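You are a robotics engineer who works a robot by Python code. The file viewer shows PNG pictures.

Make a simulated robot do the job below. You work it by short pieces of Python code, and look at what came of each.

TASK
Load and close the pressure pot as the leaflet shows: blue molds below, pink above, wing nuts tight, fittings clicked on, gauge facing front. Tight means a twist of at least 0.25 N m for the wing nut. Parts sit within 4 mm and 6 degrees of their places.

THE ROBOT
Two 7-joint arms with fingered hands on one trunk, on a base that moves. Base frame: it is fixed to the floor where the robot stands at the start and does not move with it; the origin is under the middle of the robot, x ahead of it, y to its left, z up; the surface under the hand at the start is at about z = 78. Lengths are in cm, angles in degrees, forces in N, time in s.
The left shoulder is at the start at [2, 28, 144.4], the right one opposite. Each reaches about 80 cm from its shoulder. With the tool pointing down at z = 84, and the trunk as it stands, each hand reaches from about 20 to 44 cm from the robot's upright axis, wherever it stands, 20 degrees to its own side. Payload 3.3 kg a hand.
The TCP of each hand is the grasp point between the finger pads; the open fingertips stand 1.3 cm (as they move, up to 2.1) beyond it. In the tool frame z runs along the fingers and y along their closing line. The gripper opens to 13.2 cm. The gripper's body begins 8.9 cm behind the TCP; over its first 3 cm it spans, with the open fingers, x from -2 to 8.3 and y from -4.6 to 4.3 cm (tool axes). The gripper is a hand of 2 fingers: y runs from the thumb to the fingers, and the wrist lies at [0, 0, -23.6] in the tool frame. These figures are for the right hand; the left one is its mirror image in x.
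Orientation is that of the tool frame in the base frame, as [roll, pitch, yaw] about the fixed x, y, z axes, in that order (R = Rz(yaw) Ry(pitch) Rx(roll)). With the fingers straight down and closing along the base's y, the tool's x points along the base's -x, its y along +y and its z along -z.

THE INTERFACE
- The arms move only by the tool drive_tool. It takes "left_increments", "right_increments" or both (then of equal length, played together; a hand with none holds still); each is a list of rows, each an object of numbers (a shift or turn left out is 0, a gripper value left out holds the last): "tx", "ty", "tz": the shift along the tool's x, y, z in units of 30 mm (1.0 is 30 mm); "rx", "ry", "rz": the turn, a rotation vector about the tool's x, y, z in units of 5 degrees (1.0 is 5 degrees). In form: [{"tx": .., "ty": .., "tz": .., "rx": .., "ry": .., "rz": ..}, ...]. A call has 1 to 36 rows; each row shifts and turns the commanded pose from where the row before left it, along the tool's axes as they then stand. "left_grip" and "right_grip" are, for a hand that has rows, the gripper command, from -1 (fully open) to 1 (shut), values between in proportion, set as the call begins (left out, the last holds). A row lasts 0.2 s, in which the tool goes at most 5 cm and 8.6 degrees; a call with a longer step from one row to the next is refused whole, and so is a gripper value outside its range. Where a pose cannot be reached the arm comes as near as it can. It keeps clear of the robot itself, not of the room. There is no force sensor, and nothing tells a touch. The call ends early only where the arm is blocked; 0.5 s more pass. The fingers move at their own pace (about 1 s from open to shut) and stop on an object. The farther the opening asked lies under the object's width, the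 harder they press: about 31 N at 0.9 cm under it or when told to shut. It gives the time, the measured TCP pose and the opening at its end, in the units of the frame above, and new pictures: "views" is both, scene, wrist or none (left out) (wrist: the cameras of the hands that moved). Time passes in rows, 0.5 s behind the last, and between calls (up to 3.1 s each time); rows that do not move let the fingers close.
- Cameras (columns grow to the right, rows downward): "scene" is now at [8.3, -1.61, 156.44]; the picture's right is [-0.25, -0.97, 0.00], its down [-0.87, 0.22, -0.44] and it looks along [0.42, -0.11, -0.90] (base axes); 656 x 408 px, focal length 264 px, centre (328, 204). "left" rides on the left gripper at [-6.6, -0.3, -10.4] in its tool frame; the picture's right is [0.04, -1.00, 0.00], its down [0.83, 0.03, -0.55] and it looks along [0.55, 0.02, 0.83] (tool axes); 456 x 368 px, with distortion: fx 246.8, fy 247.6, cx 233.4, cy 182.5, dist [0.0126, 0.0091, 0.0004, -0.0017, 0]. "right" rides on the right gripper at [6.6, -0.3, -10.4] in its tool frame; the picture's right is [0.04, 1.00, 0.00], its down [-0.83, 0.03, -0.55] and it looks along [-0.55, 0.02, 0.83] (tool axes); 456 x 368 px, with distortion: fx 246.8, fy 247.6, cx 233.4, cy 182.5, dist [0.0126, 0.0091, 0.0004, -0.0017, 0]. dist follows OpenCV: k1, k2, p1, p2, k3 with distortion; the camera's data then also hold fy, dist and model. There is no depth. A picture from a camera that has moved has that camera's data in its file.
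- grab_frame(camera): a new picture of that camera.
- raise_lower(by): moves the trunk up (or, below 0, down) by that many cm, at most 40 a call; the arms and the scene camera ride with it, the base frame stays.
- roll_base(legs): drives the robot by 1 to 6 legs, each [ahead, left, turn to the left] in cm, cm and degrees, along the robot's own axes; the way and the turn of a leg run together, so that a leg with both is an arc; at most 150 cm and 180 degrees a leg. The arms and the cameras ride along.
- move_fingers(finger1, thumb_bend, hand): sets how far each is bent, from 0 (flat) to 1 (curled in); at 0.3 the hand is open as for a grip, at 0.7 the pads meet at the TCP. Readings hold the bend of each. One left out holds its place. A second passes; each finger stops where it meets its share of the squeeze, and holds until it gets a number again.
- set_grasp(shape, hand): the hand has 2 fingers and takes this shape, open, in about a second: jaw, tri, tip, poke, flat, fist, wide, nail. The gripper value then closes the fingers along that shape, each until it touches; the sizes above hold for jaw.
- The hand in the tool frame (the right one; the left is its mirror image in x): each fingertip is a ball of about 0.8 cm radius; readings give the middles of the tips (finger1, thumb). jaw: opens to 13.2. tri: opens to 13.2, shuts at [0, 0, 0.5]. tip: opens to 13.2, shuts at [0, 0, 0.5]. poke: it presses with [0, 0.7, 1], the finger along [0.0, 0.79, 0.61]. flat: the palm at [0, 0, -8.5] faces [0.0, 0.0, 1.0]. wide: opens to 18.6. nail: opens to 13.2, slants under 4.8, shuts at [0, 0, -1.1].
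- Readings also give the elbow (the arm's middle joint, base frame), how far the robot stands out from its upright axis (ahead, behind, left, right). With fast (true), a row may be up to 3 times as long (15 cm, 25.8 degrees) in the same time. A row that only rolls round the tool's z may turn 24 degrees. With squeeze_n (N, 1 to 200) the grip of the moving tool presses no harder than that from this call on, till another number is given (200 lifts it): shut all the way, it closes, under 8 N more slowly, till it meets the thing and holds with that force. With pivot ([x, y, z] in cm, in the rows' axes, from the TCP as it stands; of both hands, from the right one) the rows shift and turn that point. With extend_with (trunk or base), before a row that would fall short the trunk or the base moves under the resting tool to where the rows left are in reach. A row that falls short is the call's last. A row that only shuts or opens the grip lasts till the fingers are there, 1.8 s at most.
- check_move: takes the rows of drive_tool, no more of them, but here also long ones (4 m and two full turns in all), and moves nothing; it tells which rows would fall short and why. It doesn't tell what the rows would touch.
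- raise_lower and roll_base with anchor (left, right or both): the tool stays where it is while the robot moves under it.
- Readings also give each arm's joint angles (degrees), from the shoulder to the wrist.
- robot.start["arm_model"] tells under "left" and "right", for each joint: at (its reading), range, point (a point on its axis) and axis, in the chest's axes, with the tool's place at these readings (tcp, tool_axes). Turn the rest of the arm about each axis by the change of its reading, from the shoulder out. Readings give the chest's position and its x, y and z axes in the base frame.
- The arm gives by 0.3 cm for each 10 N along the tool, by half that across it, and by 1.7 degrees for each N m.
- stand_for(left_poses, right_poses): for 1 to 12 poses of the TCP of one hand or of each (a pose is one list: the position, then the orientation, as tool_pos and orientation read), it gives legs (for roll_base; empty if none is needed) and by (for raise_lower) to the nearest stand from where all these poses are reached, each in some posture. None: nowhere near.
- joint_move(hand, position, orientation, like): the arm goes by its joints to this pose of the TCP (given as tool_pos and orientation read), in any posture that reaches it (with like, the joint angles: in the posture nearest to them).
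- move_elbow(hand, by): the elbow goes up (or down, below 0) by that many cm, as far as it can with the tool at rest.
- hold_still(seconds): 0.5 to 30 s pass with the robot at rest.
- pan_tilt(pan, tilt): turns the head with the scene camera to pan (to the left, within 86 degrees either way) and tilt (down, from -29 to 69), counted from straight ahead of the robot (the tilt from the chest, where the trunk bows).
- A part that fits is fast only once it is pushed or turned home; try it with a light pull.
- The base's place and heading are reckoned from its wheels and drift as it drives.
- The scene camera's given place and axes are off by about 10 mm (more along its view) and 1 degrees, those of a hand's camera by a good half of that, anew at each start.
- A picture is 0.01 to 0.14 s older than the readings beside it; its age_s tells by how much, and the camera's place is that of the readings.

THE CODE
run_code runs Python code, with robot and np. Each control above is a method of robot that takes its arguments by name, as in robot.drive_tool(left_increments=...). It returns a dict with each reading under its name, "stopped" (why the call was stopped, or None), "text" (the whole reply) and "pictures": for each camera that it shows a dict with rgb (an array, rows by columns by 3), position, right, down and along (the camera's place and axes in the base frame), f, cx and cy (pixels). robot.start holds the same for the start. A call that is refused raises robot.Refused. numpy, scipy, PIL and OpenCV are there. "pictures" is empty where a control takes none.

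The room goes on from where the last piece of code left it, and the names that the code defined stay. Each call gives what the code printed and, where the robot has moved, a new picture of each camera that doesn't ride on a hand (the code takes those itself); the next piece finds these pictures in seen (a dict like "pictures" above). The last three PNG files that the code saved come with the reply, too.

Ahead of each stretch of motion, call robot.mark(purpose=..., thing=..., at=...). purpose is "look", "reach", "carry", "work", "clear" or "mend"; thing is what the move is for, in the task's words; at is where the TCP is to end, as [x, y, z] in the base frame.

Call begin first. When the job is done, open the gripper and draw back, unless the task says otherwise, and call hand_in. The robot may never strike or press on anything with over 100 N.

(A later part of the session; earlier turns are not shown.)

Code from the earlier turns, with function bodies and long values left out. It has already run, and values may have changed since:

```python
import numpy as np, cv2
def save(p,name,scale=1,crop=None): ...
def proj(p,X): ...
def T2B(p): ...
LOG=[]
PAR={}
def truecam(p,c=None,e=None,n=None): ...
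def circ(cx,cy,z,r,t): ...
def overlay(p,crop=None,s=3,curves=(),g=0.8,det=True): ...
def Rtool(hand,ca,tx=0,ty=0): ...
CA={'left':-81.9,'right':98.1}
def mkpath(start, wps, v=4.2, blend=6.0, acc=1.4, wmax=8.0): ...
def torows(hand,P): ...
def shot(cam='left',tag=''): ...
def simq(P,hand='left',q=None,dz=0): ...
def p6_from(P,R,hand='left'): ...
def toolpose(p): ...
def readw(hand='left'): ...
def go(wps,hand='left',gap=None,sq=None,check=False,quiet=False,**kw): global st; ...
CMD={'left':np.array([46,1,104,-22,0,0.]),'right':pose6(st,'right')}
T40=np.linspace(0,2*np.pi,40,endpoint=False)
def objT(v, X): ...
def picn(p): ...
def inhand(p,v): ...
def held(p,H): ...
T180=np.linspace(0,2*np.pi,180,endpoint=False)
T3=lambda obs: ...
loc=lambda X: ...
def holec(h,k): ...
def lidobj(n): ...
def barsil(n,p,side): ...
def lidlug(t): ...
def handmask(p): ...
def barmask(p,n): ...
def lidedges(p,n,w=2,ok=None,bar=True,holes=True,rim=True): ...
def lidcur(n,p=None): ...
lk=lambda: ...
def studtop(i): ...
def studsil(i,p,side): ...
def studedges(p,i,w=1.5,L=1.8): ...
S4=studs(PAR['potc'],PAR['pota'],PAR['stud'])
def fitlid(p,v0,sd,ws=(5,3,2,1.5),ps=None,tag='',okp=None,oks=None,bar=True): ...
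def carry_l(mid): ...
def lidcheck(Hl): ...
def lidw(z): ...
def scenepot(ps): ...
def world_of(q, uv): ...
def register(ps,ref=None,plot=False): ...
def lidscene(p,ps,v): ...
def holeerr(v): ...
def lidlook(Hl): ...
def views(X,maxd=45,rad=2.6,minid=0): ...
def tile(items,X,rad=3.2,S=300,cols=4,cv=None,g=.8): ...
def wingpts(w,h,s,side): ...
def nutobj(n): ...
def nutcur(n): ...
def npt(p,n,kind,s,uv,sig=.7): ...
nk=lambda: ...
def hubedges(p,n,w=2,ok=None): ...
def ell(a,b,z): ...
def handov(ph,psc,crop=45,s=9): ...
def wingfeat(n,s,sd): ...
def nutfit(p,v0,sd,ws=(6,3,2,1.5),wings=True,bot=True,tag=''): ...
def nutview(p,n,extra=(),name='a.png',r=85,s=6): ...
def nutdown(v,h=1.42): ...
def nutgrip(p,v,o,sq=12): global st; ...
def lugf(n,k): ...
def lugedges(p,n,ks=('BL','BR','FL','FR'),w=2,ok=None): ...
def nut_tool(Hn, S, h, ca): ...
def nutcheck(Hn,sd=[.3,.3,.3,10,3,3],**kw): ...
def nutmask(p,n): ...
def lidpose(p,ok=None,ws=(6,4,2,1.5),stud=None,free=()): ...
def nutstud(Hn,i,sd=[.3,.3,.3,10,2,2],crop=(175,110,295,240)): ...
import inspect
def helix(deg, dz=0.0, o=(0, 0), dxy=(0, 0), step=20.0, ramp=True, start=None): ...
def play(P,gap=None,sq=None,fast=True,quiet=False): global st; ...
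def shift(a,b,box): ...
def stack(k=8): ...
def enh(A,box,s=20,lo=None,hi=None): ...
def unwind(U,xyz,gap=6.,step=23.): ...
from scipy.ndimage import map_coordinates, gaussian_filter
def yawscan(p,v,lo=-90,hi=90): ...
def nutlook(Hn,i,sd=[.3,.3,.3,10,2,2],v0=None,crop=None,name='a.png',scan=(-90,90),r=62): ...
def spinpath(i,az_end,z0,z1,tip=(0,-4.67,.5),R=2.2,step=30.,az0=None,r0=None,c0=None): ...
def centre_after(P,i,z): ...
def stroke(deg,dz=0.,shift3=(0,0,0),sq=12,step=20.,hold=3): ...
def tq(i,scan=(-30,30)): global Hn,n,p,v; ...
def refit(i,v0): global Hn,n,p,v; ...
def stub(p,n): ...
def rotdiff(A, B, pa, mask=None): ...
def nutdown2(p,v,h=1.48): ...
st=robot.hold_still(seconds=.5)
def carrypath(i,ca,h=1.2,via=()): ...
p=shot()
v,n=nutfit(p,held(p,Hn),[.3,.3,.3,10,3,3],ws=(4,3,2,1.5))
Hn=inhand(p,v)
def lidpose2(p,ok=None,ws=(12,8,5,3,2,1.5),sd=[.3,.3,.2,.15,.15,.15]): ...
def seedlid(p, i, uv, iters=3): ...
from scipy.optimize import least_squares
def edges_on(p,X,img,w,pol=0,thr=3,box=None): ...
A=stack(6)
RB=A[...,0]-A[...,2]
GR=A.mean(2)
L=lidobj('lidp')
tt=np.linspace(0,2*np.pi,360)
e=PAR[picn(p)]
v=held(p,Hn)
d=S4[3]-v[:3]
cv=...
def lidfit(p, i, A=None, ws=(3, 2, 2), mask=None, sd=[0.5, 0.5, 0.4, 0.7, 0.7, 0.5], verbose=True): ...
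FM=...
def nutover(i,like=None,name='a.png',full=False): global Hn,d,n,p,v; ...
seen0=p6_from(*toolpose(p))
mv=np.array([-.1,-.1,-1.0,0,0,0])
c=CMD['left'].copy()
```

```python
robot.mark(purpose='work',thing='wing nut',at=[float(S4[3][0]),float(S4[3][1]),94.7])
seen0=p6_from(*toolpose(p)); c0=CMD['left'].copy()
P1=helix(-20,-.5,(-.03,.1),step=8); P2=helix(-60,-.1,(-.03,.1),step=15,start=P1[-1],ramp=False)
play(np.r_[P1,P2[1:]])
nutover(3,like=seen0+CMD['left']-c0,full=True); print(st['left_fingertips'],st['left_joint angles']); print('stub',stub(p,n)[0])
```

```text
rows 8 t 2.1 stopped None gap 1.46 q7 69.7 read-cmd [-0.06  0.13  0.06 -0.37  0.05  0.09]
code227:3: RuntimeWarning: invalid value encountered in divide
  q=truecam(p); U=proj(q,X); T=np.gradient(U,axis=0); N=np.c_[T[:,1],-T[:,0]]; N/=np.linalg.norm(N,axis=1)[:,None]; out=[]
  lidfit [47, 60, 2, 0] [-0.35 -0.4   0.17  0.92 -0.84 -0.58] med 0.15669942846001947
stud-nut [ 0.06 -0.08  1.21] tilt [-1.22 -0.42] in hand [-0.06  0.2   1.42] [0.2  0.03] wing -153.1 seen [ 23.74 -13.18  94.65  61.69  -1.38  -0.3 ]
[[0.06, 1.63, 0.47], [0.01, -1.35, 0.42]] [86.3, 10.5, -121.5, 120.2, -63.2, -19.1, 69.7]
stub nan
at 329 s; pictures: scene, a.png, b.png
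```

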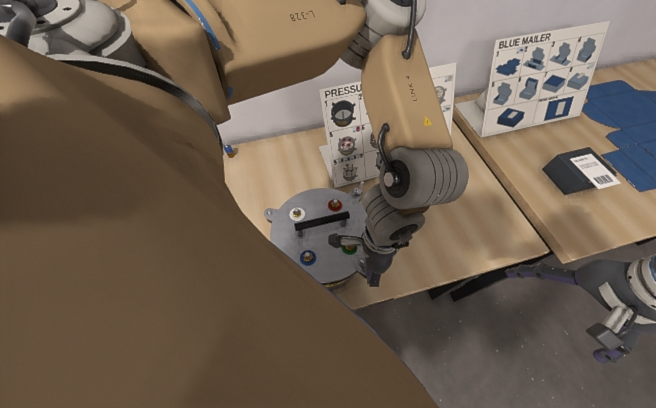

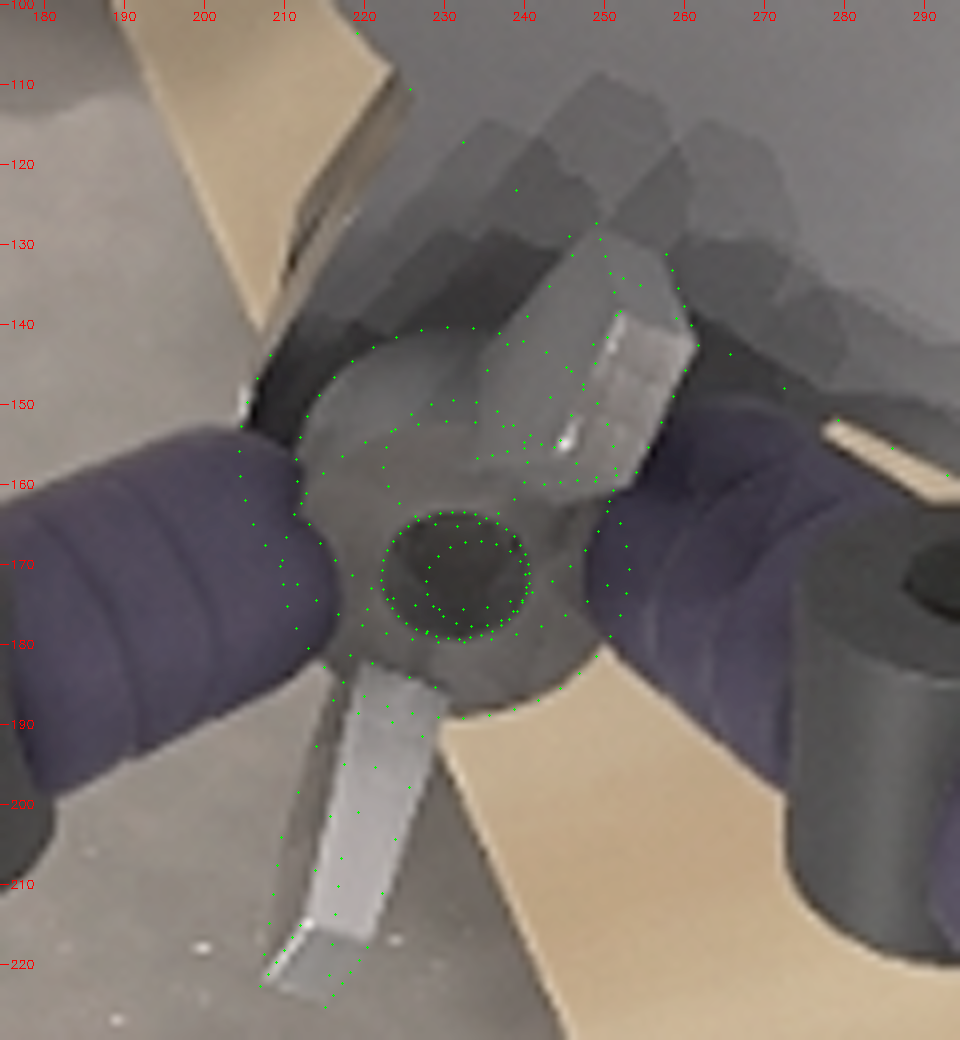

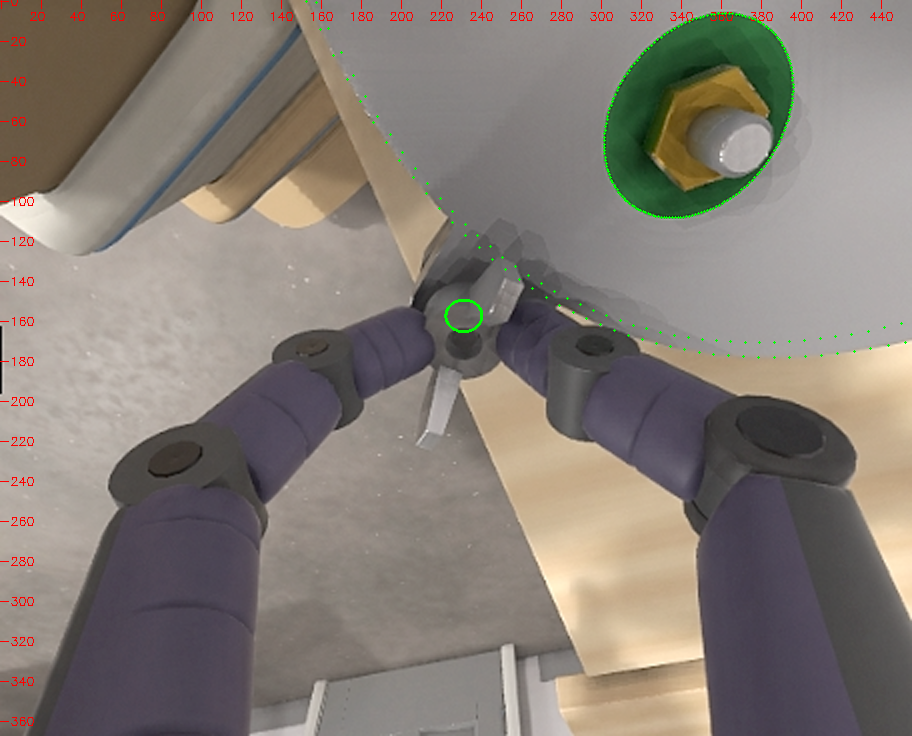

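```python
s_=p6_from(*toolpose(p)); print(CMD['left'],s_); CMD['left'][:2]=s_[:2]
def openspin(i,z0,z1,az_end,az0,gap=7.5,tip=(0,-4.67,.5)):
    c=CMD['left'].copy(); e=c.copy(); e[2]=z0; P0=[c+(e-c)*f for f in (0,.05,.2,.6,1.)]
    P=spinpath(i,az_end,z0,z1,tip=tip,az0=az0,c0=e); return np.r_[P0[:-1],P]
P=openspin(3,95.85,95.65,-115-700,-28); print(len(P)); r=robot.check_move(left_increments=torows('left',P))['text']; print(r); assert 'every row' in r
play(P,gap=7.5,fast=False)
def spinlook(i,yaw,z,like=None):
    global p,v,n,Hn
    p=shot(); A=stack(4)
    if like is not None:
        e=PAR[picn(p)]; f=lambda x:(e.__setitem__(slice(None),x),np.r_[(p6_from(*toolpose(p))-like+180)%360-180])[1]; f(least_squares(f,np.zeros(6)).x)
    v=np.r_[S4[i][:2],z,yaw,0,0]; v,n=nutfit(p,v,[.4,.4,.4,10,1,1],ws=(6,4,2),wings=False); v[3]=yawscan(p,v)[0]
    v,n=nutfit(p,v,[.3,.3,.3,4,1.5,1.5],ws=(2,1.5,1.5),tag='a'); Hn=inhand(p,v); h,cs=stub(p,n)
    print('nut',v,'stub: foot over level lid %.2f'%(1.51-h),'in hand',Hn[0],'wing %.1f'%np.degrees(np.arctan2(Hn[1][1,0],Hn[1][0,0])),'tips',st['left_fingertips'])
    u=proj(truecam(p),objT(v,np.array([0,0,1.2]))); q=dict(p); q['rgb']=A.astype(np.uint8); save(overlay(q,(u[0]-55,u[1]-60,u[0]+65,u[1]+60),8,curves=nutcur(n)+[cs],g=.7,det=False),'a.png')
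spinlook(3,35,93.25)
```

```text
[ 23.91 -13.45  94.89  62.     0.     0.  ] [ 23.74 -13.18  94.65  61.69  -1.38  -0.3 ]
34
every row is in reach
left fingertips at the last pose, as now bent (base frame): [[18.1, -12.6, 95.1], [20.7, -13.9, 95.2]]
rows 33 t 7.9 stopped None gap 7.84 q7 75.5 read-cmd [ 0.41 -0.68 -0.04 -0.27  0.    0.  ]
nut [ 23.63 -13.24  93.47  99.97   0.04   0.48] stub: foot over level lid 0.40 in hand [-2.29 -3.17  2.25] wing 141.7 tips [[-0.02, 4.66, 0.48], [-0.04, -5.14, 0.33]]
at 337 s; pictures: scene, a.png
```

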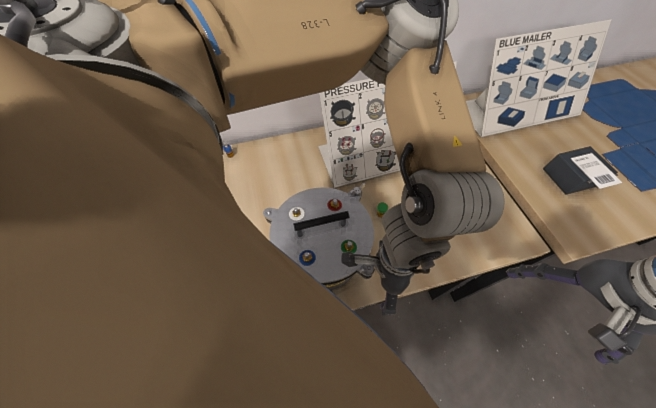

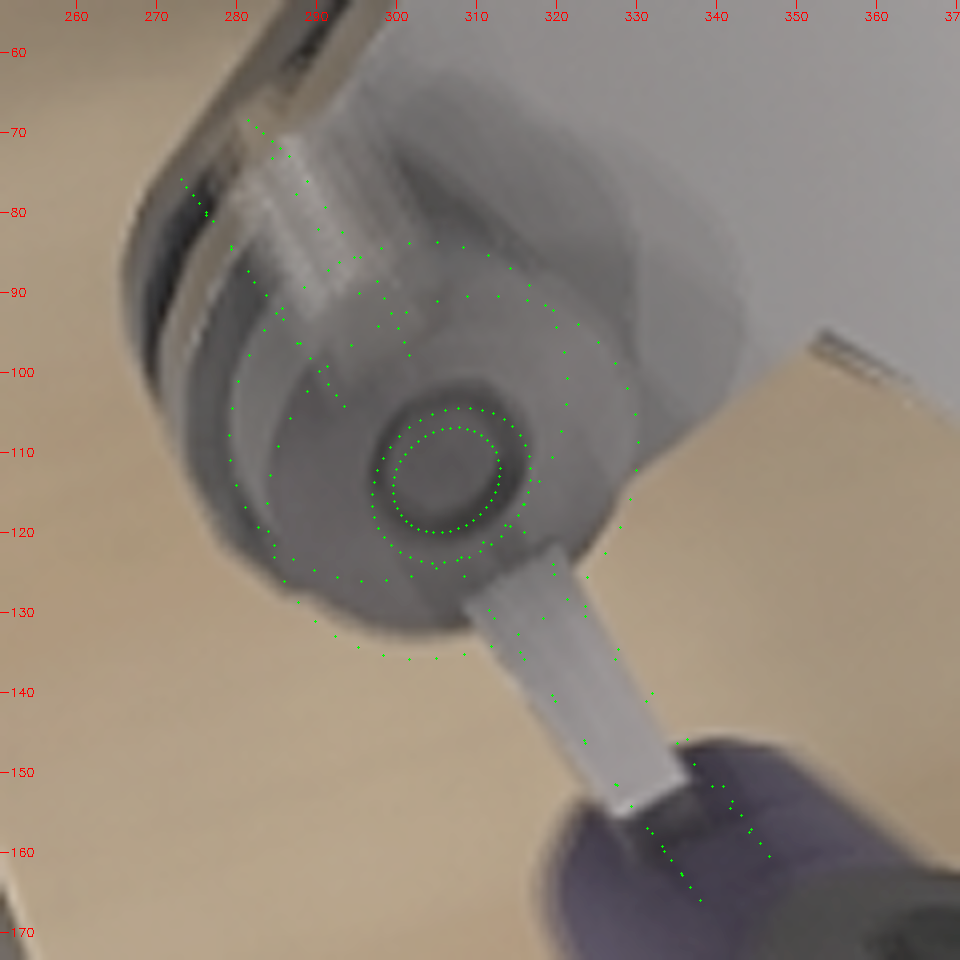

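```python
print(st['text'][:1200])
spinlook(3,100,93.3); print(p6_from(*toolpose(p)),CMD['left'])
save(overlay(p,(0,0,456,368),2,curves=[f(T180) for f in lidobj('lidp').values()],g=.8,det=False),'b.png')
```

```text
time_s: 336.7
left_tool_pos: [19.78, -13.74, 95.61]
left_orientation: [-180.0, 0.0, -118.3]
left_finger_gap: 7.84
left_shape: wide
left_bend: [0.47, 0.46]
left_fingertips: [[-0.02, 4.66, 0.48], [-0.04, -5.14, 0.33]]
left_joint angles: [86.5, 2.4, -117.9, 116.7, -66.3, -15.9, 75.5]
left_elbow: [36.89, -18.53, 134.81]
right_tool_pos: [2.32, -32.29, 105.69]
right_orientation: [-179.9, -0.1, 98.3]
right_finger_gap: 13.21
right_shape: jaw
right_bend: [0.3, 0.3]
right_fingertips: [[0.01, 7.39, 0.44], [0.0, -7.4, 0.51]]
right_joint angles: [91.9, 4.8, -96.6, 80.4, -83.9, 2.7, 75.7]
right_elbow: [-17.22, -26.34, 138.53]
left joints allow a turn about the tool's z of: [250.0, -100.0]
trunk travel left (down, up): [-66.0, 10.1]
robot x, y, heading: [5.82, 8.47, -82.0]
stands out: [44.3, 31.1, 34.5, 34.1]
chest position: [6.04, 7.84, 137.83]
chest axes: [[0.1424, -0.9898, -0.0063], [0.9898, 0.1424, -0.0004], [0.0013, -0.0062, 1.0]]
head pan, tilt: [55.0, 59.9]
nut [ 23.7  -13.12  93.36 113.24   0.23   0.21] stub: foot over level lid 0.40 in hand [-2.13 -3.49  2.23] wing 128.6 tips [[-0.02, 4.66, 0.48], [-0.04, -5.14, 0.33]]
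[ 19.62 -13.36  95.58  61.86   0.03  -0.13] [ 19.35 -13.15  95.65  62.     0.     0.  ]
at 341 s; pictures: a.png, b.png
```

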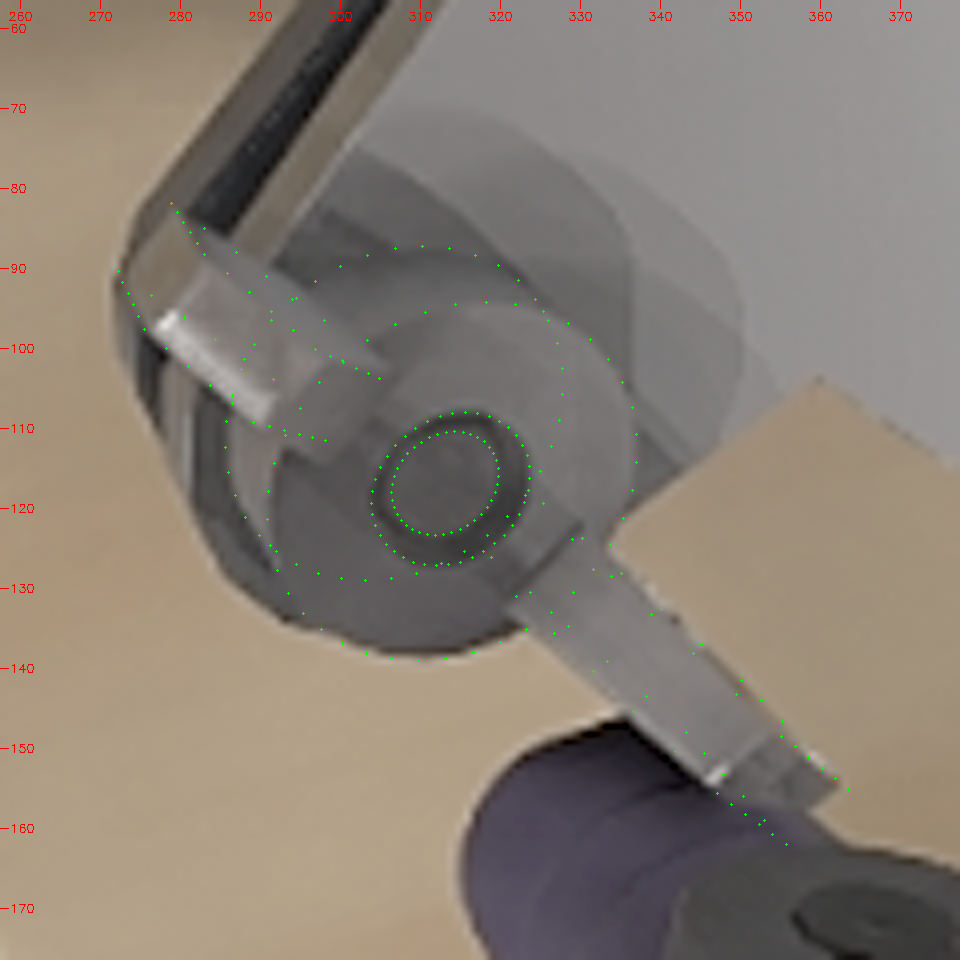

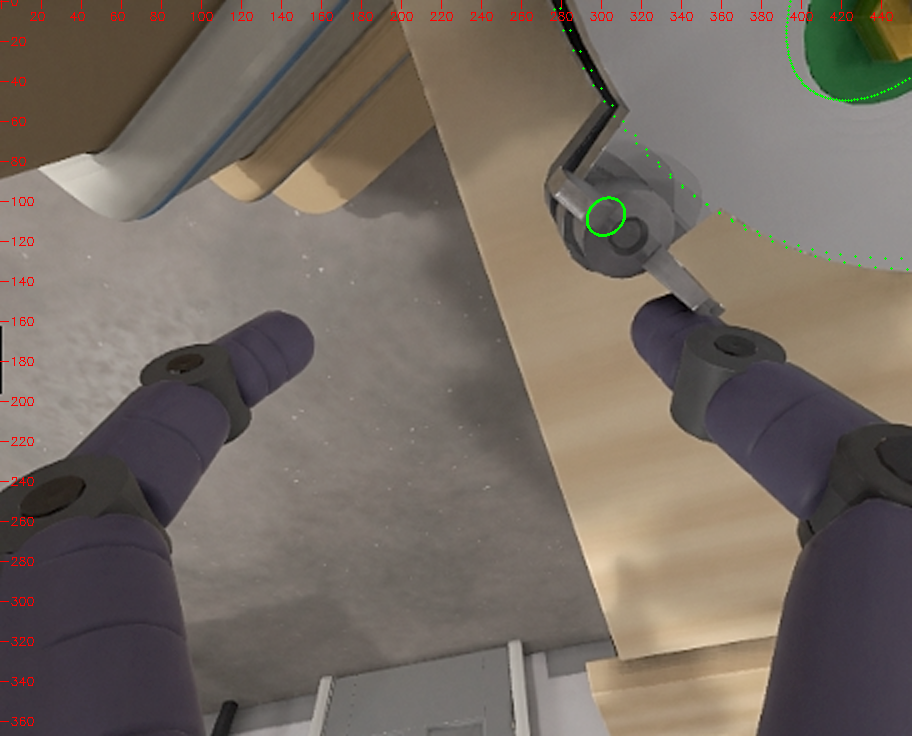

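```python
def regrip(i,ca,z,zup,gap=3.6,off=(0,0),step=23.):
    c=CMD['left'].copy(); U=ca-c[3]; n=max(2,int(np.ceil(abs(U)/step+.6))); w=np.ones(n); w[0]=w[-1]=.7; s=np.cumsum(w)/w.sum(); e=np.r_[S4[i][:2]+off,z,ca,0,0]
    P=[c,c+[0,0,(zup-c[2])*.3,0,0,0],c+[0,0,(zup-c[2])*.85,0,0,0]]
    for k,f in enumerate(s):
        a=c+(e-c)*f; a[:2]=c[:2]+(e-c)[:2]*min(1,(k+1)/min(n,3)); a[2]=zup; P.append(a)
    P+=[e+[0,0,(zup-z)*.6,0,0,0],e+[0,0,(zup-z)*.15,0,0,0],e]; return np.array(P)
off3=CMD['left'][:2]-p6_from(*toolpose(p))[:2]+(v[:2]-S4[3][:2]); print(off3)
P=regrip(3,148,94.95,97.6,off=(-.08,.05)); r=robot.check_move(left_increments=torows('left',P))['text']; print(r); assert 'every row' in r
play(P,gap=3.6); print(st['left_joint angles'])
spinlook(3,113,93.35)
```

```text
[-0.23  0.24]
every row is in reach
left fingertips at the last pose, as now bent (base frame): [[21.3, -17.1, 94.4], [26.2, -9.3, 94.4]]
rows 10 t 10.3 stopped None gap 3.62 q7 155.7 read-cmd [ 0.17 -0.16  0.02  0.03 -0.17  0.11]
[82.6, 12.9, -115.1, 120.7, -70.2, -20.1, 155.7]
nut [ 23.58 -13.31  93.38 115.42  -0.53   0.01] stub: foot over level lid 0.41 in hand [-0.17  0.01  1.59] wing -147.5 tips [[-0.03, 2.61, 0.52], [0.03, -2.59, 0.42]]
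at 347 s; pictures: scene, a.png
```

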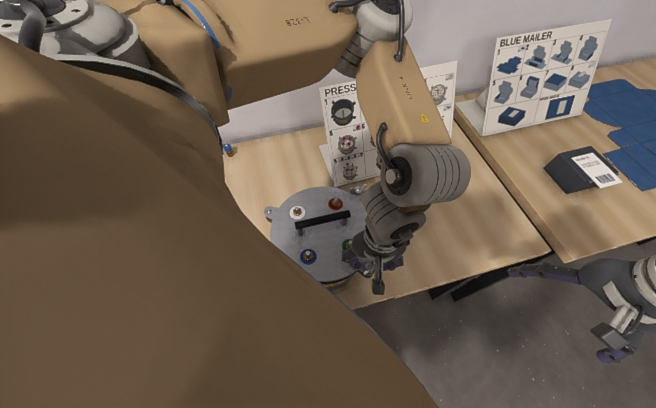

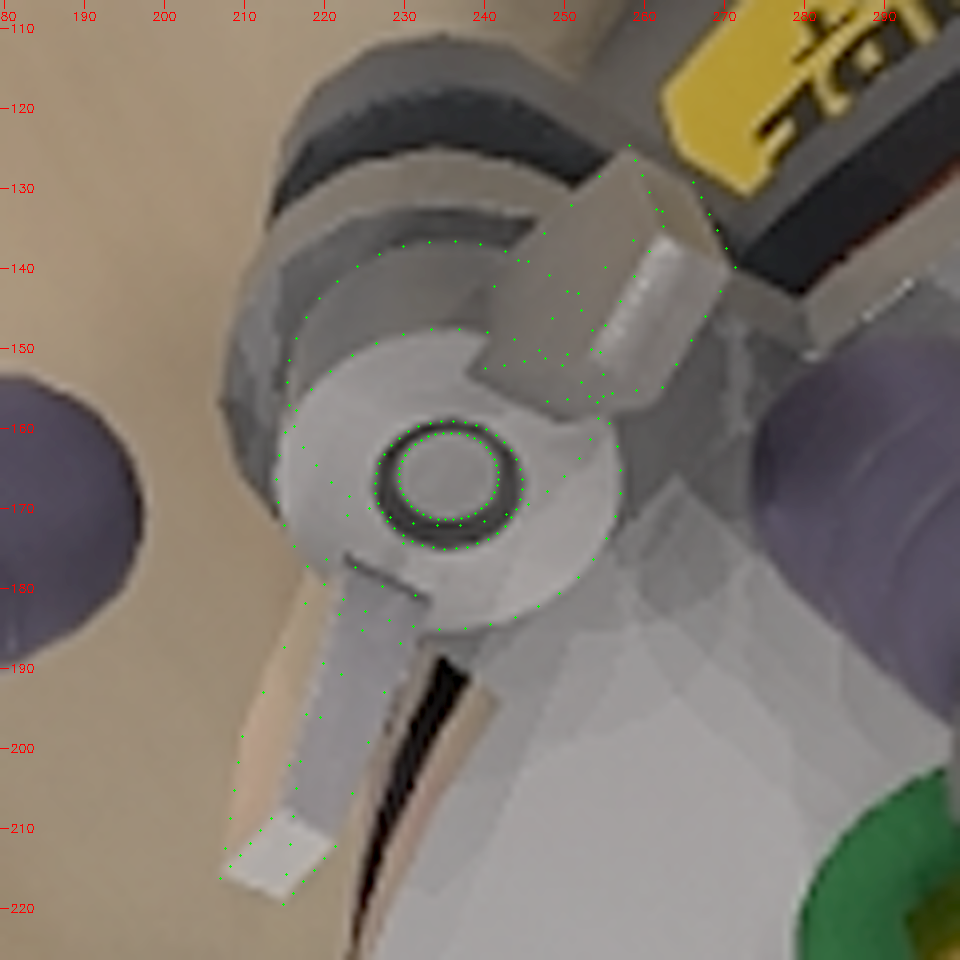

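```python
def pinch(sq=12,shift=None):
    global st
    if shift is not None:
        c=CMD['left'].copy(); e=c.copy(); e[:3]+=shift; rows=torows('left',np.array([c,e])); CMD['left']=e
    else: rows=[]
    st=robot.drive_tool(left_increments=rows+[{}],left_grip=1.,squeeze_n=sq); print('pinch gap',st['left_finger_gap'],st['time_s'])
def lag(): return (readw()[3]-CMD['left'][3]+180)%360-180
R_=Rtool('left',CMD['left'][3]); pinch(12,R_@np.array([Hn[0][0]*.8,0,0]))
P=helix(-150,-.04,step=18); P=np.r_[[P[0],P[0]+[0,0,0,-.5,0,0]],P[1:]]; play(P); print('lag',lag())
spinlook(3,0,93.33); print(st['left_joint angles'])
```

```text
pinch gap 1.67 347.9
rows 11 t 2.9 stopped stopped in row 11 (left hand): the arm was blocked; the commanded pose is now the measured one gap 1.14 q7 18.2 read-cmd [ 0.02 -0.09  0.4   9.43  0.19  0.12]
lag 9.42926964675533
nut [ 23.51 -13.35  92.72 -20.69  -0.78   0.13] stub: foot over level lid nan in hand [ 0.03 -0.16  2.73] wing -151.9 tips [[0.01, 0.88, 0.33], [0.02, -0.89, 0.25]]
[91.1, 7.7, -125.6, 121.9, -58.2, -16.9, 18.2]
at 352 s; pictures: scene, a.png
```

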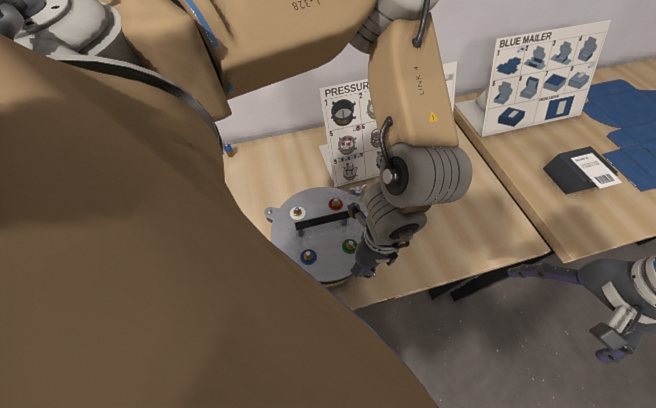

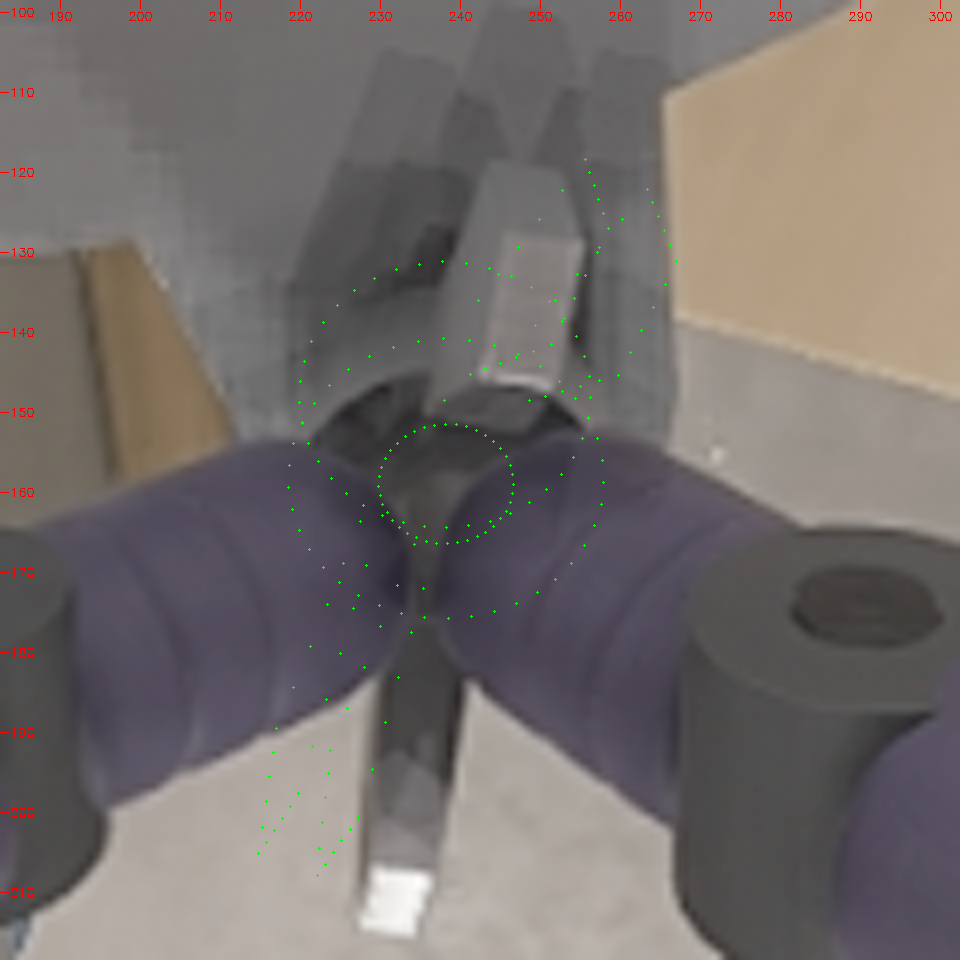

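```python
print(st['text'][:900]); print(CMD['left'],readw())
p=shot(); save(overlay(p,(0,0,456,368),2,curves=[f(T180) for f in lidobj('lidp').values()],g=.8,det=False),'a.png'); print(p6_from(*toolpose(p)))
ps=shot('scene'); save(overlay(ps,(240,130,480,330),5,curves=[],g=.8,det=False),'b.png')
```

```text
time_s: 350.8
left_tool_pos: [23.52, -13.04, 95.31]
left_orientation: [179.8, -0.1, -172.6]
left_finger_gap: 1.14
left_shape: wide
left_bend: [0.7, 0.67]
left_fingertips: [[0.01, 0.88, 0.33], [0.02, -0.89, 0.25]]
left_joint angles: [91.1, 7.7, -125.6, 121.9, -58.2, -16.9, 18.2]
left_elbow: [39.98, -18.3, 136.61]
right_tool_pos: [2.29, -32.31, 105.63]
right_orientation: [-179.9, -0.1, 98.3]
right_finger_gap: 13.21
right_shape: jaw
right_bend: [0.3, 0.3]
right_fingertips: [[0.01, 7.39, 0.44], [0.0, -7.4, 0.51]]
right_joint angles: [92.0, 4.7, -96.6, 79.9, -84.0, 2.9, 75.3]
right_elbow: [-17.01, -26.28, 138.56]
left joints allow a turn about the tool's z of: [190.0, -160.0]
trunk travel left (down, up): [-65.9, 10.2]
robot x, y, heading: [5.82, 8.48, -82.0]
stands out: [44.2, 31.1, 36.9, 34.2]
chest position: [5.84, 8.02, 137.85]
chest axes: [[0.1424, -0.9898, -0.0049], [0.9898, 0.1424, 0.0
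[ 23.47 -13.03  94.91  -2.     0.     0.  ] [ 23.49 -13.12  95.31   7.43   0.19   0.12]
[ 23.58 -13.2   95.63   7.68  -0.03   0.06]
at 356 s; pictures: a.png, b.png
```

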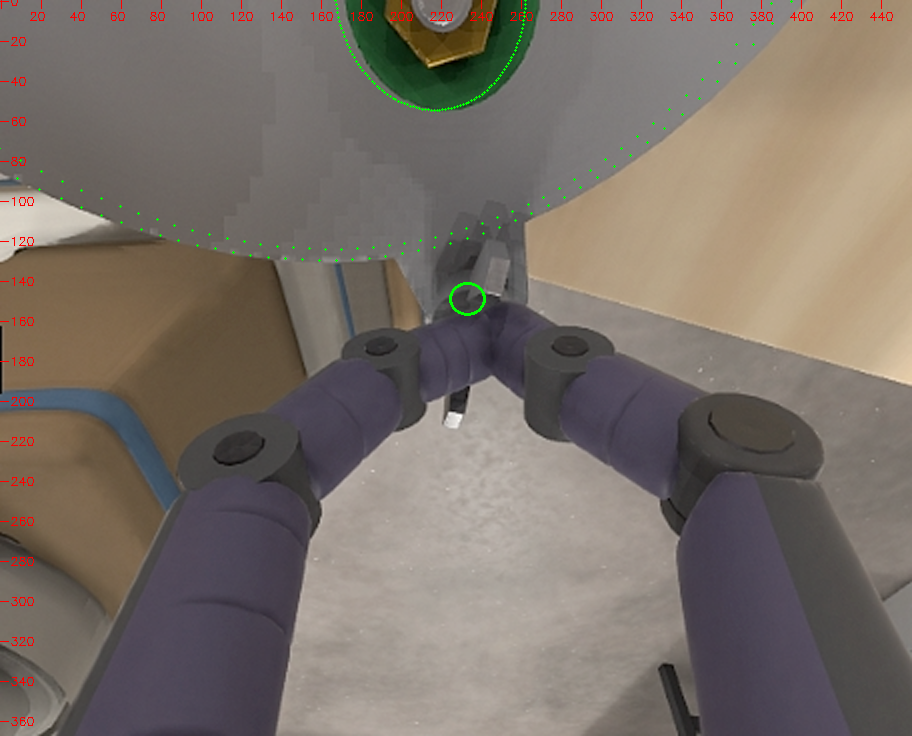

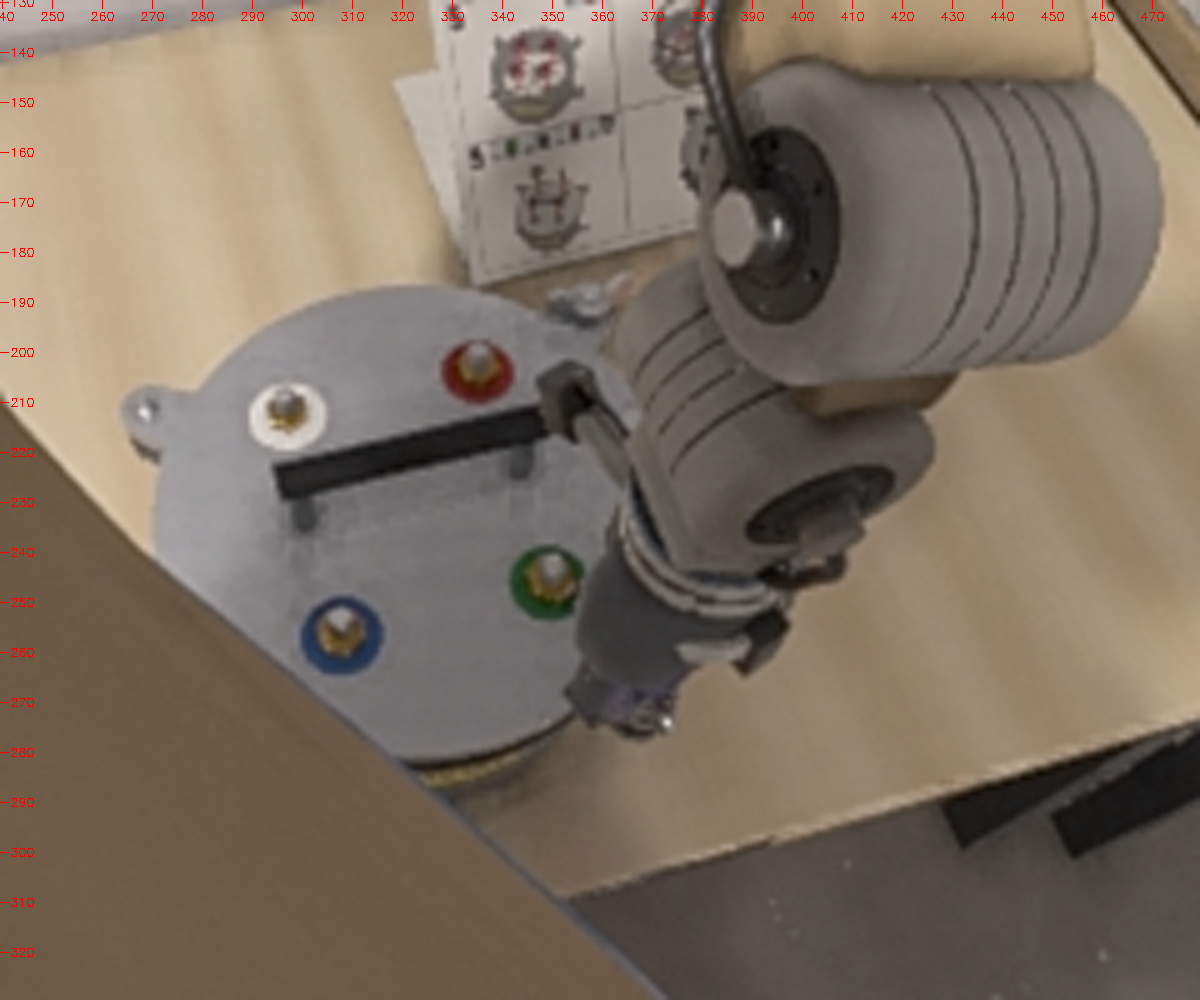

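```python
CMD['left']=np.r_[23.56,-13.12,95.35,7.5,.1,.1]; CA['left']=7.5
def openspin(i,z0,z1,az_end,az0,tip,R=1.85,pre=(0,.1,.35,.7,1.)):
    c=CMD['left'].copy(); e=c.copy(); e[2]=z0; e[4:]=0; P0=[c+(e-c)*f for f in pre]
    P=spinpath(i,az_end,z0,z1,tip=tip,az0=az0,c0=e,R=R); return np.r_[P0[:-1],P]
P=openspin(3,95.8,95.55,30-720,97,(0,4.63,.5)); print(len(P)); r=robot.check_move(left_increments=torows('left',P))['text']; print(r); assert 'every row' in r
play(P,gap=7.5,fast=False)
spinlook(3,-5,93.1); print(st['left_joint angles'])
save(overlay(p,(0,0,456,368),2,curves=[f(T180) for f in lidobj('lidp').values()],g=.8,det=False),'b.png')
```

```text
34
every row is in reach
left fingertips at the last pose, as now bent (base frame): [[26.0, -16.8, 95.6], [26.1, -17.5, 95.3]]
rows 33 t 16.2 stopped None gap 8.41 q7 8.5 read-cmd [-0.09  0.02  0.22  0.23 -0.01  0.1 ]
nut [ 23.59 -13.22  93.17 -83.28  -1.12   0.54] stub: foot over level lid 0.22 in hand [1.78 3.81 2.56] wing -89.0 tips [[-0.02, 4.91, 0.56], [0.03, -4.64, 0.27]]
[92.9, 13.0, -125.9, 116.6, -56.6, -12.7, 8.5]
at 367 s; pictures: scene, a.png, b.png
```

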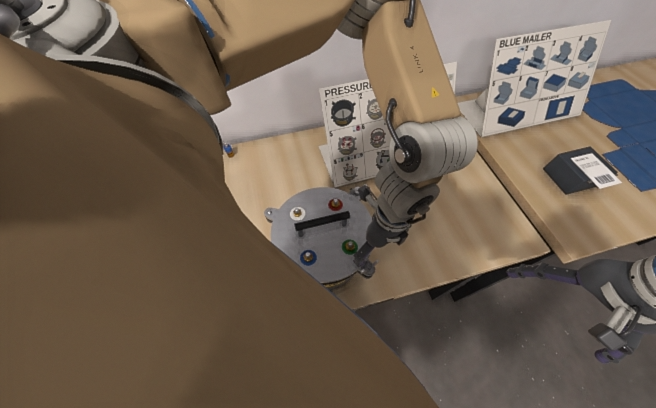

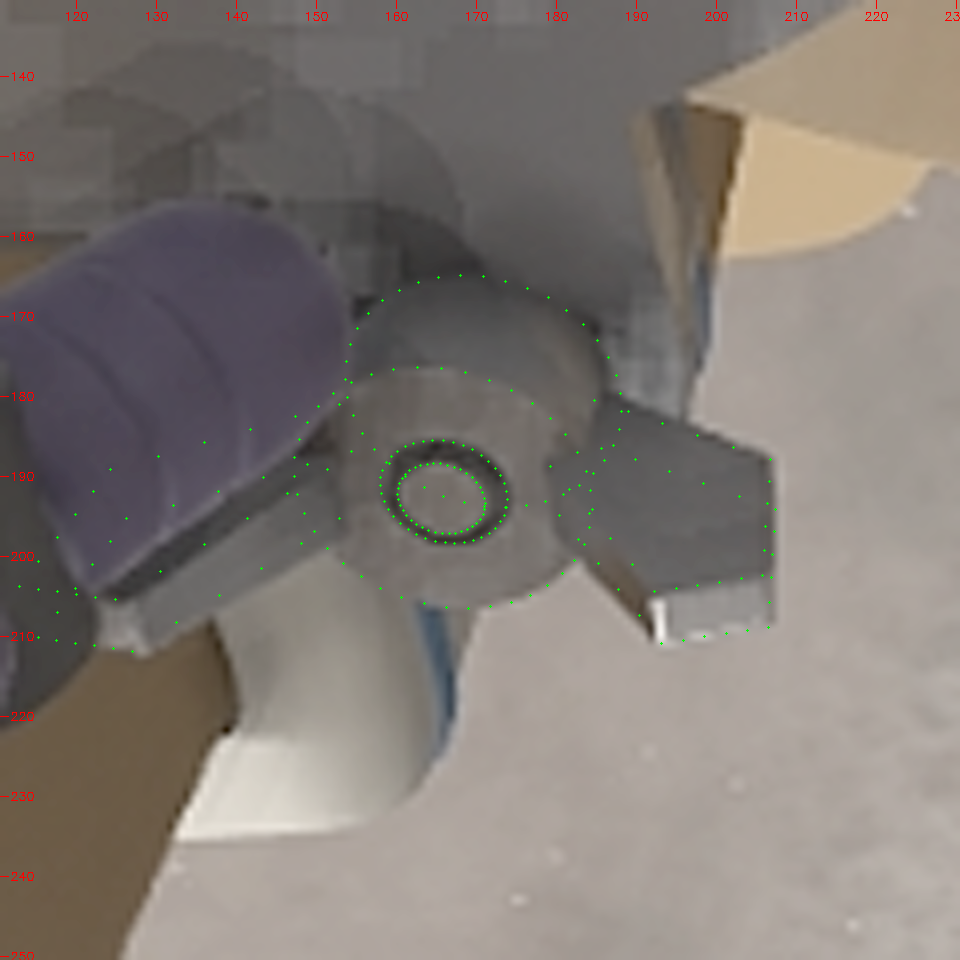

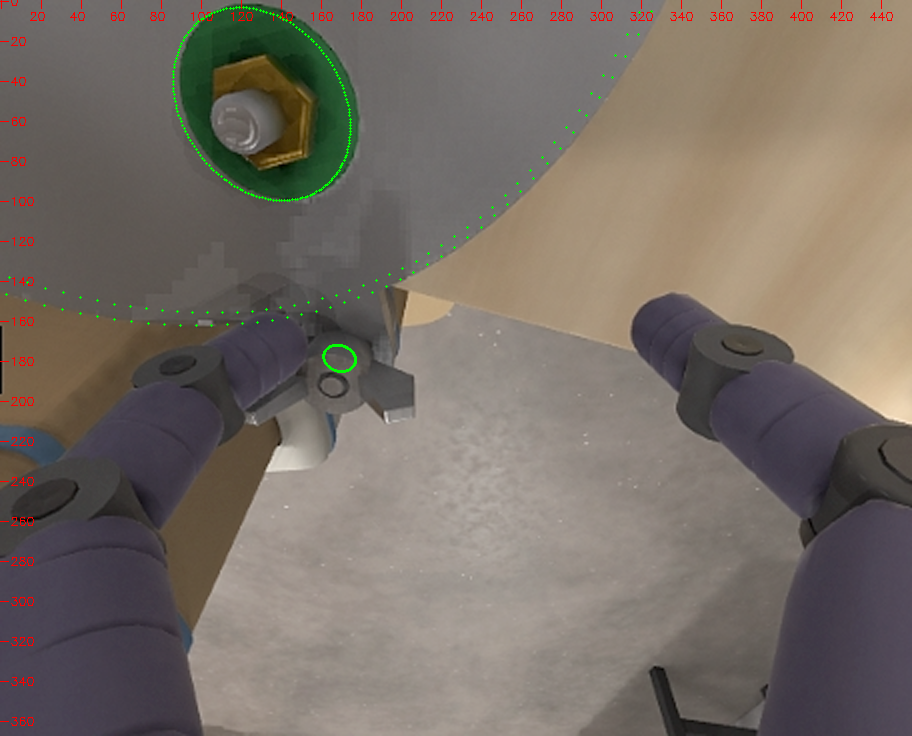

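```python
import re
VH=np.array([np.sin(np.radians(11.65)),np.cos(np.radians(11.65)),0]); UH=np.array([VH[1],-VH[0],0])
def chk(wps,b=0,start=None,show=True,**kw):
    # reach test with the base b cm further back along the table (targets shifted the other way)
    W=[np.r_[np.array(w[:3])-b*VH,w[3:]] for w in wps]; P=np.array([CMD['left']]+W); Pd=[P[0]]
    for a,c in zip(P[:-1],P[1:]):
        k=int(np.ceil(max(np.linalg.norm(c[:3]-a[:3])/10,abs(c[3]-a[3])/60,1))); Pd+=[a+(c-a)*j/k for j in range(1,k+1)]
    t=robot.check_move(left_increments=torows('left',np.array(Pd)))['text'].split('\n')[0]
    P=mkpath(CMD['left'],W,blend=2,wmax=15); Q=simq(P)
    print('b',b,len(Pd)-1,t[:260],'\n    q end',np.round(Q[-1,4:11]),'err',np.round(Q[:,11].max(),2),'elbow',np.round(Q[-1,13:16])); return Q
n1=PAR['n1']
for b in (0,8,13,18):
    for ca in (166,):
        w=[np.r_[25,-15,101,20,0,0]+np.r_[b*VH,0,0,0],np.r_[40,0,103,90,0,0],np.r_[n1[:2],98,150,0,0],np.r_[n1[:2],79.5,ca,0,0]]
        chk(w,b)
        w+=[np.r_[n1[:2],98,ca,0,0],np.r_[S4[2][:2],98,130,0,0],np.r_[S4[2][:2],94.6,100,0,0]]
        chk(w,b)
```

```text
b 0 9 left hand would fall short: row 3, 4, 5, 6, 7, 8, 9 (row 3: joint 4 at its end (1 is at the shoulder); short by 5.8 cm and 19.0 degrees; another posture of the arm reaches the last pose; with extend_with the robot looks for a place from which the rows are in r 
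    q end [-40.  63. -66. 107.  23. -36.  43.] err 7.13 elbow [ 57.  23. 125.]
b 0 15 left hand would fall short: row 3, 4, 5, 6, 7, 8, 9, 10, 11, 12, 13, 14, 15 (row 3: joint 4 at its end (1 is at the shoulder); short by 5.8 cm and 19.0 degrees; the last pose is in reach with the trunk moved by 5.0 cm; with extend_with the robot looks for a pl 
    q end [ -25.   23.  -40.  141.    0. -108.  -43.] err 7.95 elbow [ 42.  21. 112.]
b 8 8 left hand would fall short: row 3, 4, 5, 6, 7, 8 (row 3: joint 3, 4 at its end (1 is at the shoulder); short by 3.7 cm and 17.0 degrees; another posture of the arm reaches the last pose; with extend_with the robot looks for a place from which the rows are in r 
    q end [-43.  58. -43. 113.   1. -46.  44.] err 6.65 elbow [ 56.  24. 124.]
b 8 14 left hand would fall short: row 3, 4, 5, 6, 7, 8, 9, 10, 11, 12, 13 (row 3: joint 3, 4 at its end (1 is at the shoulder); short by 3.7 cm and 17.0 degrees; another posture of the arm reaches the last pose; with extend_with the robot looks for a place from whic 
    q end [  98.   -5. -144.  133.  -40.  -27.  123.] err 7.3 elbow [ 34. -19. 139.]
b 13 8 left hand would fall short: row 4, 5, 6, 7, 8 (row 4: joint 3, 4 at its end (1 is at the shoulder); short by 4.2 cm and 11.0 degrees; another posture of the arm reaches the last pose; with extend_with the robot looks for a place from which the rows are in reac 
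    q end [  38.   55. -137.  114.    5.  -51.   89.] err 6.12 elbow [ 58.   4. 122.]
b 13 14 left hand would fall short: row 4, 5, 6, 7, 8, 10, 11, 12, 13, 14 (row 4: joint 3, 4 at its end (1 is at the shoulder); short by 4.2 cm and 11.0 degrees; another posture of the arm reaches the last pose; with extend_with the robot looks for a place from which  
    q end [ 101.   -3. -143.  124.  -38.  -17.  115.] err 6.44 elbow [ 35. -19. 141.]
b 18 8 left hand would fall short: row 5, 6, 7 (row 5: joint 3, 4 at its end (1 is at the shoulder); short by 6.3 cm and 15.0 degrees; another posture of the arm reaches the last pose; with extend_with the robot looks for a place from which the rows are in reach) 
    q end [  50.   48. -140.  114.  -11.  -49.  107.] err 5.28 elbow [ 56.  -1. 123.]
b 18 14 left hand would fall short: row 5, 6, 7, 10, 11, 12, 13 (row 5: joint 3, 4 at its end (1 is at the shoulder); short by 6.3 cm and 15.0 degrees; another posture of the arm reaches the last pose; with extend_with the robot looks for a place from which the rows a 
    q end [ 102.   -3. -142.  113.  -37.   -7.  109.] err 5.31 elbow [ 35. -18. 141.]
at 367 s; pictures: scene
```

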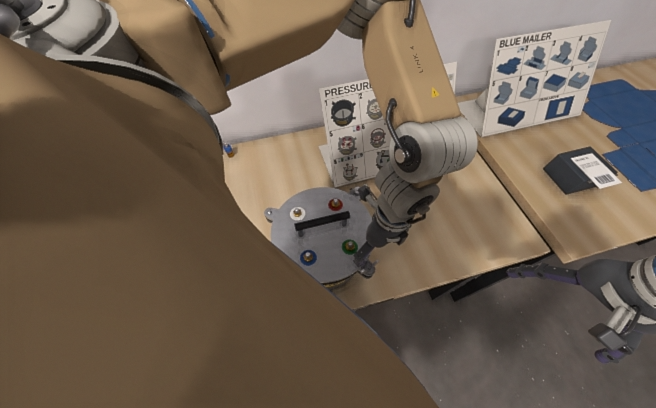

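```python
sc=[q for q in LOG if q.get('cam')=='scene']
for q in sc: 
    c=truecam(q); print(q['id'],np.round(c['position']),np.round(c['along'],2),q.get('tag'))
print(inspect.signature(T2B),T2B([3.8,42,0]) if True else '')
```

```text
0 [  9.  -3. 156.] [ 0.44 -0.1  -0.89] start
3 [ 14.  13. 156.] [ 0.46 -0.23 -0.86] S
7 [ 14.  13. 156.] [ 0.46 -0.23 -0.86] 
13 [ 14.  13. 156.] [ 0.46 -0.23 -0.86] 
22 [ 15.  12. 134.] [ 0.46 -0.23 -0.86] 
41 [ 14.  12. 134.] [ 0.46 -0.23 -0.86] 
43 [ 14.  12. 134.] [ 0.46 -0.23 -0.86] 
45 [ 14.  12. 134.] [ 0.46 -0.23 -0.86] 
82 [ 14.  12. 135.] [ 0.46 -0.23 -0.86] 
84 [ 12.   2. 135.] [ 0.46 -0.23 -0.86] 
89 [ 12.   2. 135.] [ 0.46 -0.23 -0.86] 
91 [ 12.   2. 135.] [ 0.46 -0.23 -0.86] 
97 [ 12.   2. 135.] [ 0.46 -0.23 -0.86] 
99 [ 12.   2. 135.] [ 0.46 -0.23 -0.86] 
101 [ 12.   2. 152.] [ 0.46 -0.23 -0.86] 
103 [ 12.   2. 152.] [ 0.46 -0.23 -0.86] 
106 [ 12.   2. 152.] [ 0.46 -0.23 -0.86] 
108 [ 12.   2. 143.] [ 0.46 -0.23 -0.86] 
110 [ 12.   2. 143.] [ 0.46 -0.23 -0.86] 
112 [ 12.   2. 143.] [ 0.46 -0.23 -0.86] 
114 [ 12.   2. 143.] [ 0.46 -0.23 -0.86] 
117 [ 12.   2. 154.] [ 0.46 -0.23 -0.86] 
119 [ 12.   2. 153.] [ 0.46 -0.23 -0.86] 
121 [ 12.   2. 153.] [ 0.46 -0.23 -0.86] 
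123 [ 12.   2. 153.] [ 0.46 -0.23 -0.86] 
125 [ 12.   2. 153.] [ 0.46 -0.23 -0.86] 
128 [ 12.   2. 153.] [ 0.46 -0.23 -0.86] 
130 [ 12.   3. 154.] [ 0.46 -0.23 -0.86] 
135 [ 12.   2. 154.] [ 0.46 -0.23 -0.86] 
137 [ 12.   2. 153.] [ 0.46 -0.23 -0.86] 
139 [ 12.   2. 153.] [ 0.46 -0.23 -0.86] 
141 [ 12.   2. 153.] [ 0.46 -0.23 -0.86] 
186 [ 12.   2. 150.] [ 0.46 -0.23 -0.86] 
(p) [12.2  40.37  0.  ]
at 367 s; pictures: none, as the robot has not moved
```

```python
def footprint(u,v,psi=-70.35,z=0):
    a=np.radians(psi); f=np.array([np.cos(a),np.sin(a)]); l=np.array([-f[1],f[0]]); c=np.array([u,v])
    C=[c+f*x+l*y for x,y in((31,25),(31,-25),(-31,-25),(-31,25),(31,25))]
    X=np.concatenate([np.linspace(a_,b_,15) for a_,b_ in zip(C[:-1],C[1:])]); return np.array([T2B([x,y,z]) for x,y in X])
pics=[q for q in LOG if q['id'] in (0,1,2)]
print([(q['id'],q['cam'],np.round(truecam(q)['position']),np.round(truecam(q)['along'],2)) for q in pics])
save(overlay(pics[0],(0,0,656,408),2,curves=[footprint(3.8,42),footprint(3.8,20)],g=.7,det=False),'a.png')
save(overlay(pics[1],(0,0,456,368),2,curves=[footprint(3.8,42)],g=.7,det=False),'b.png')
save(overlay([q for q in LOG if q['id']==3][0],(0,0,656,408),2,curves=[footprint(3.8,42)],g=.7,det=False),'c.png')
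```

```text
[(0, 'scene', array([  9.,  -3., 156.]), array([ 0.44, -0.1 , -0.89])), (1, 'left', array([ 41.,  23., 121.]), array([-0.56,  0.  , -0.83])), (2, 'right', array([ 34.,  -8., 123.]), array([ 0.56,  0.05, -0.83]))]
at 367 s; pictures: a.png, b.png, c.png
```

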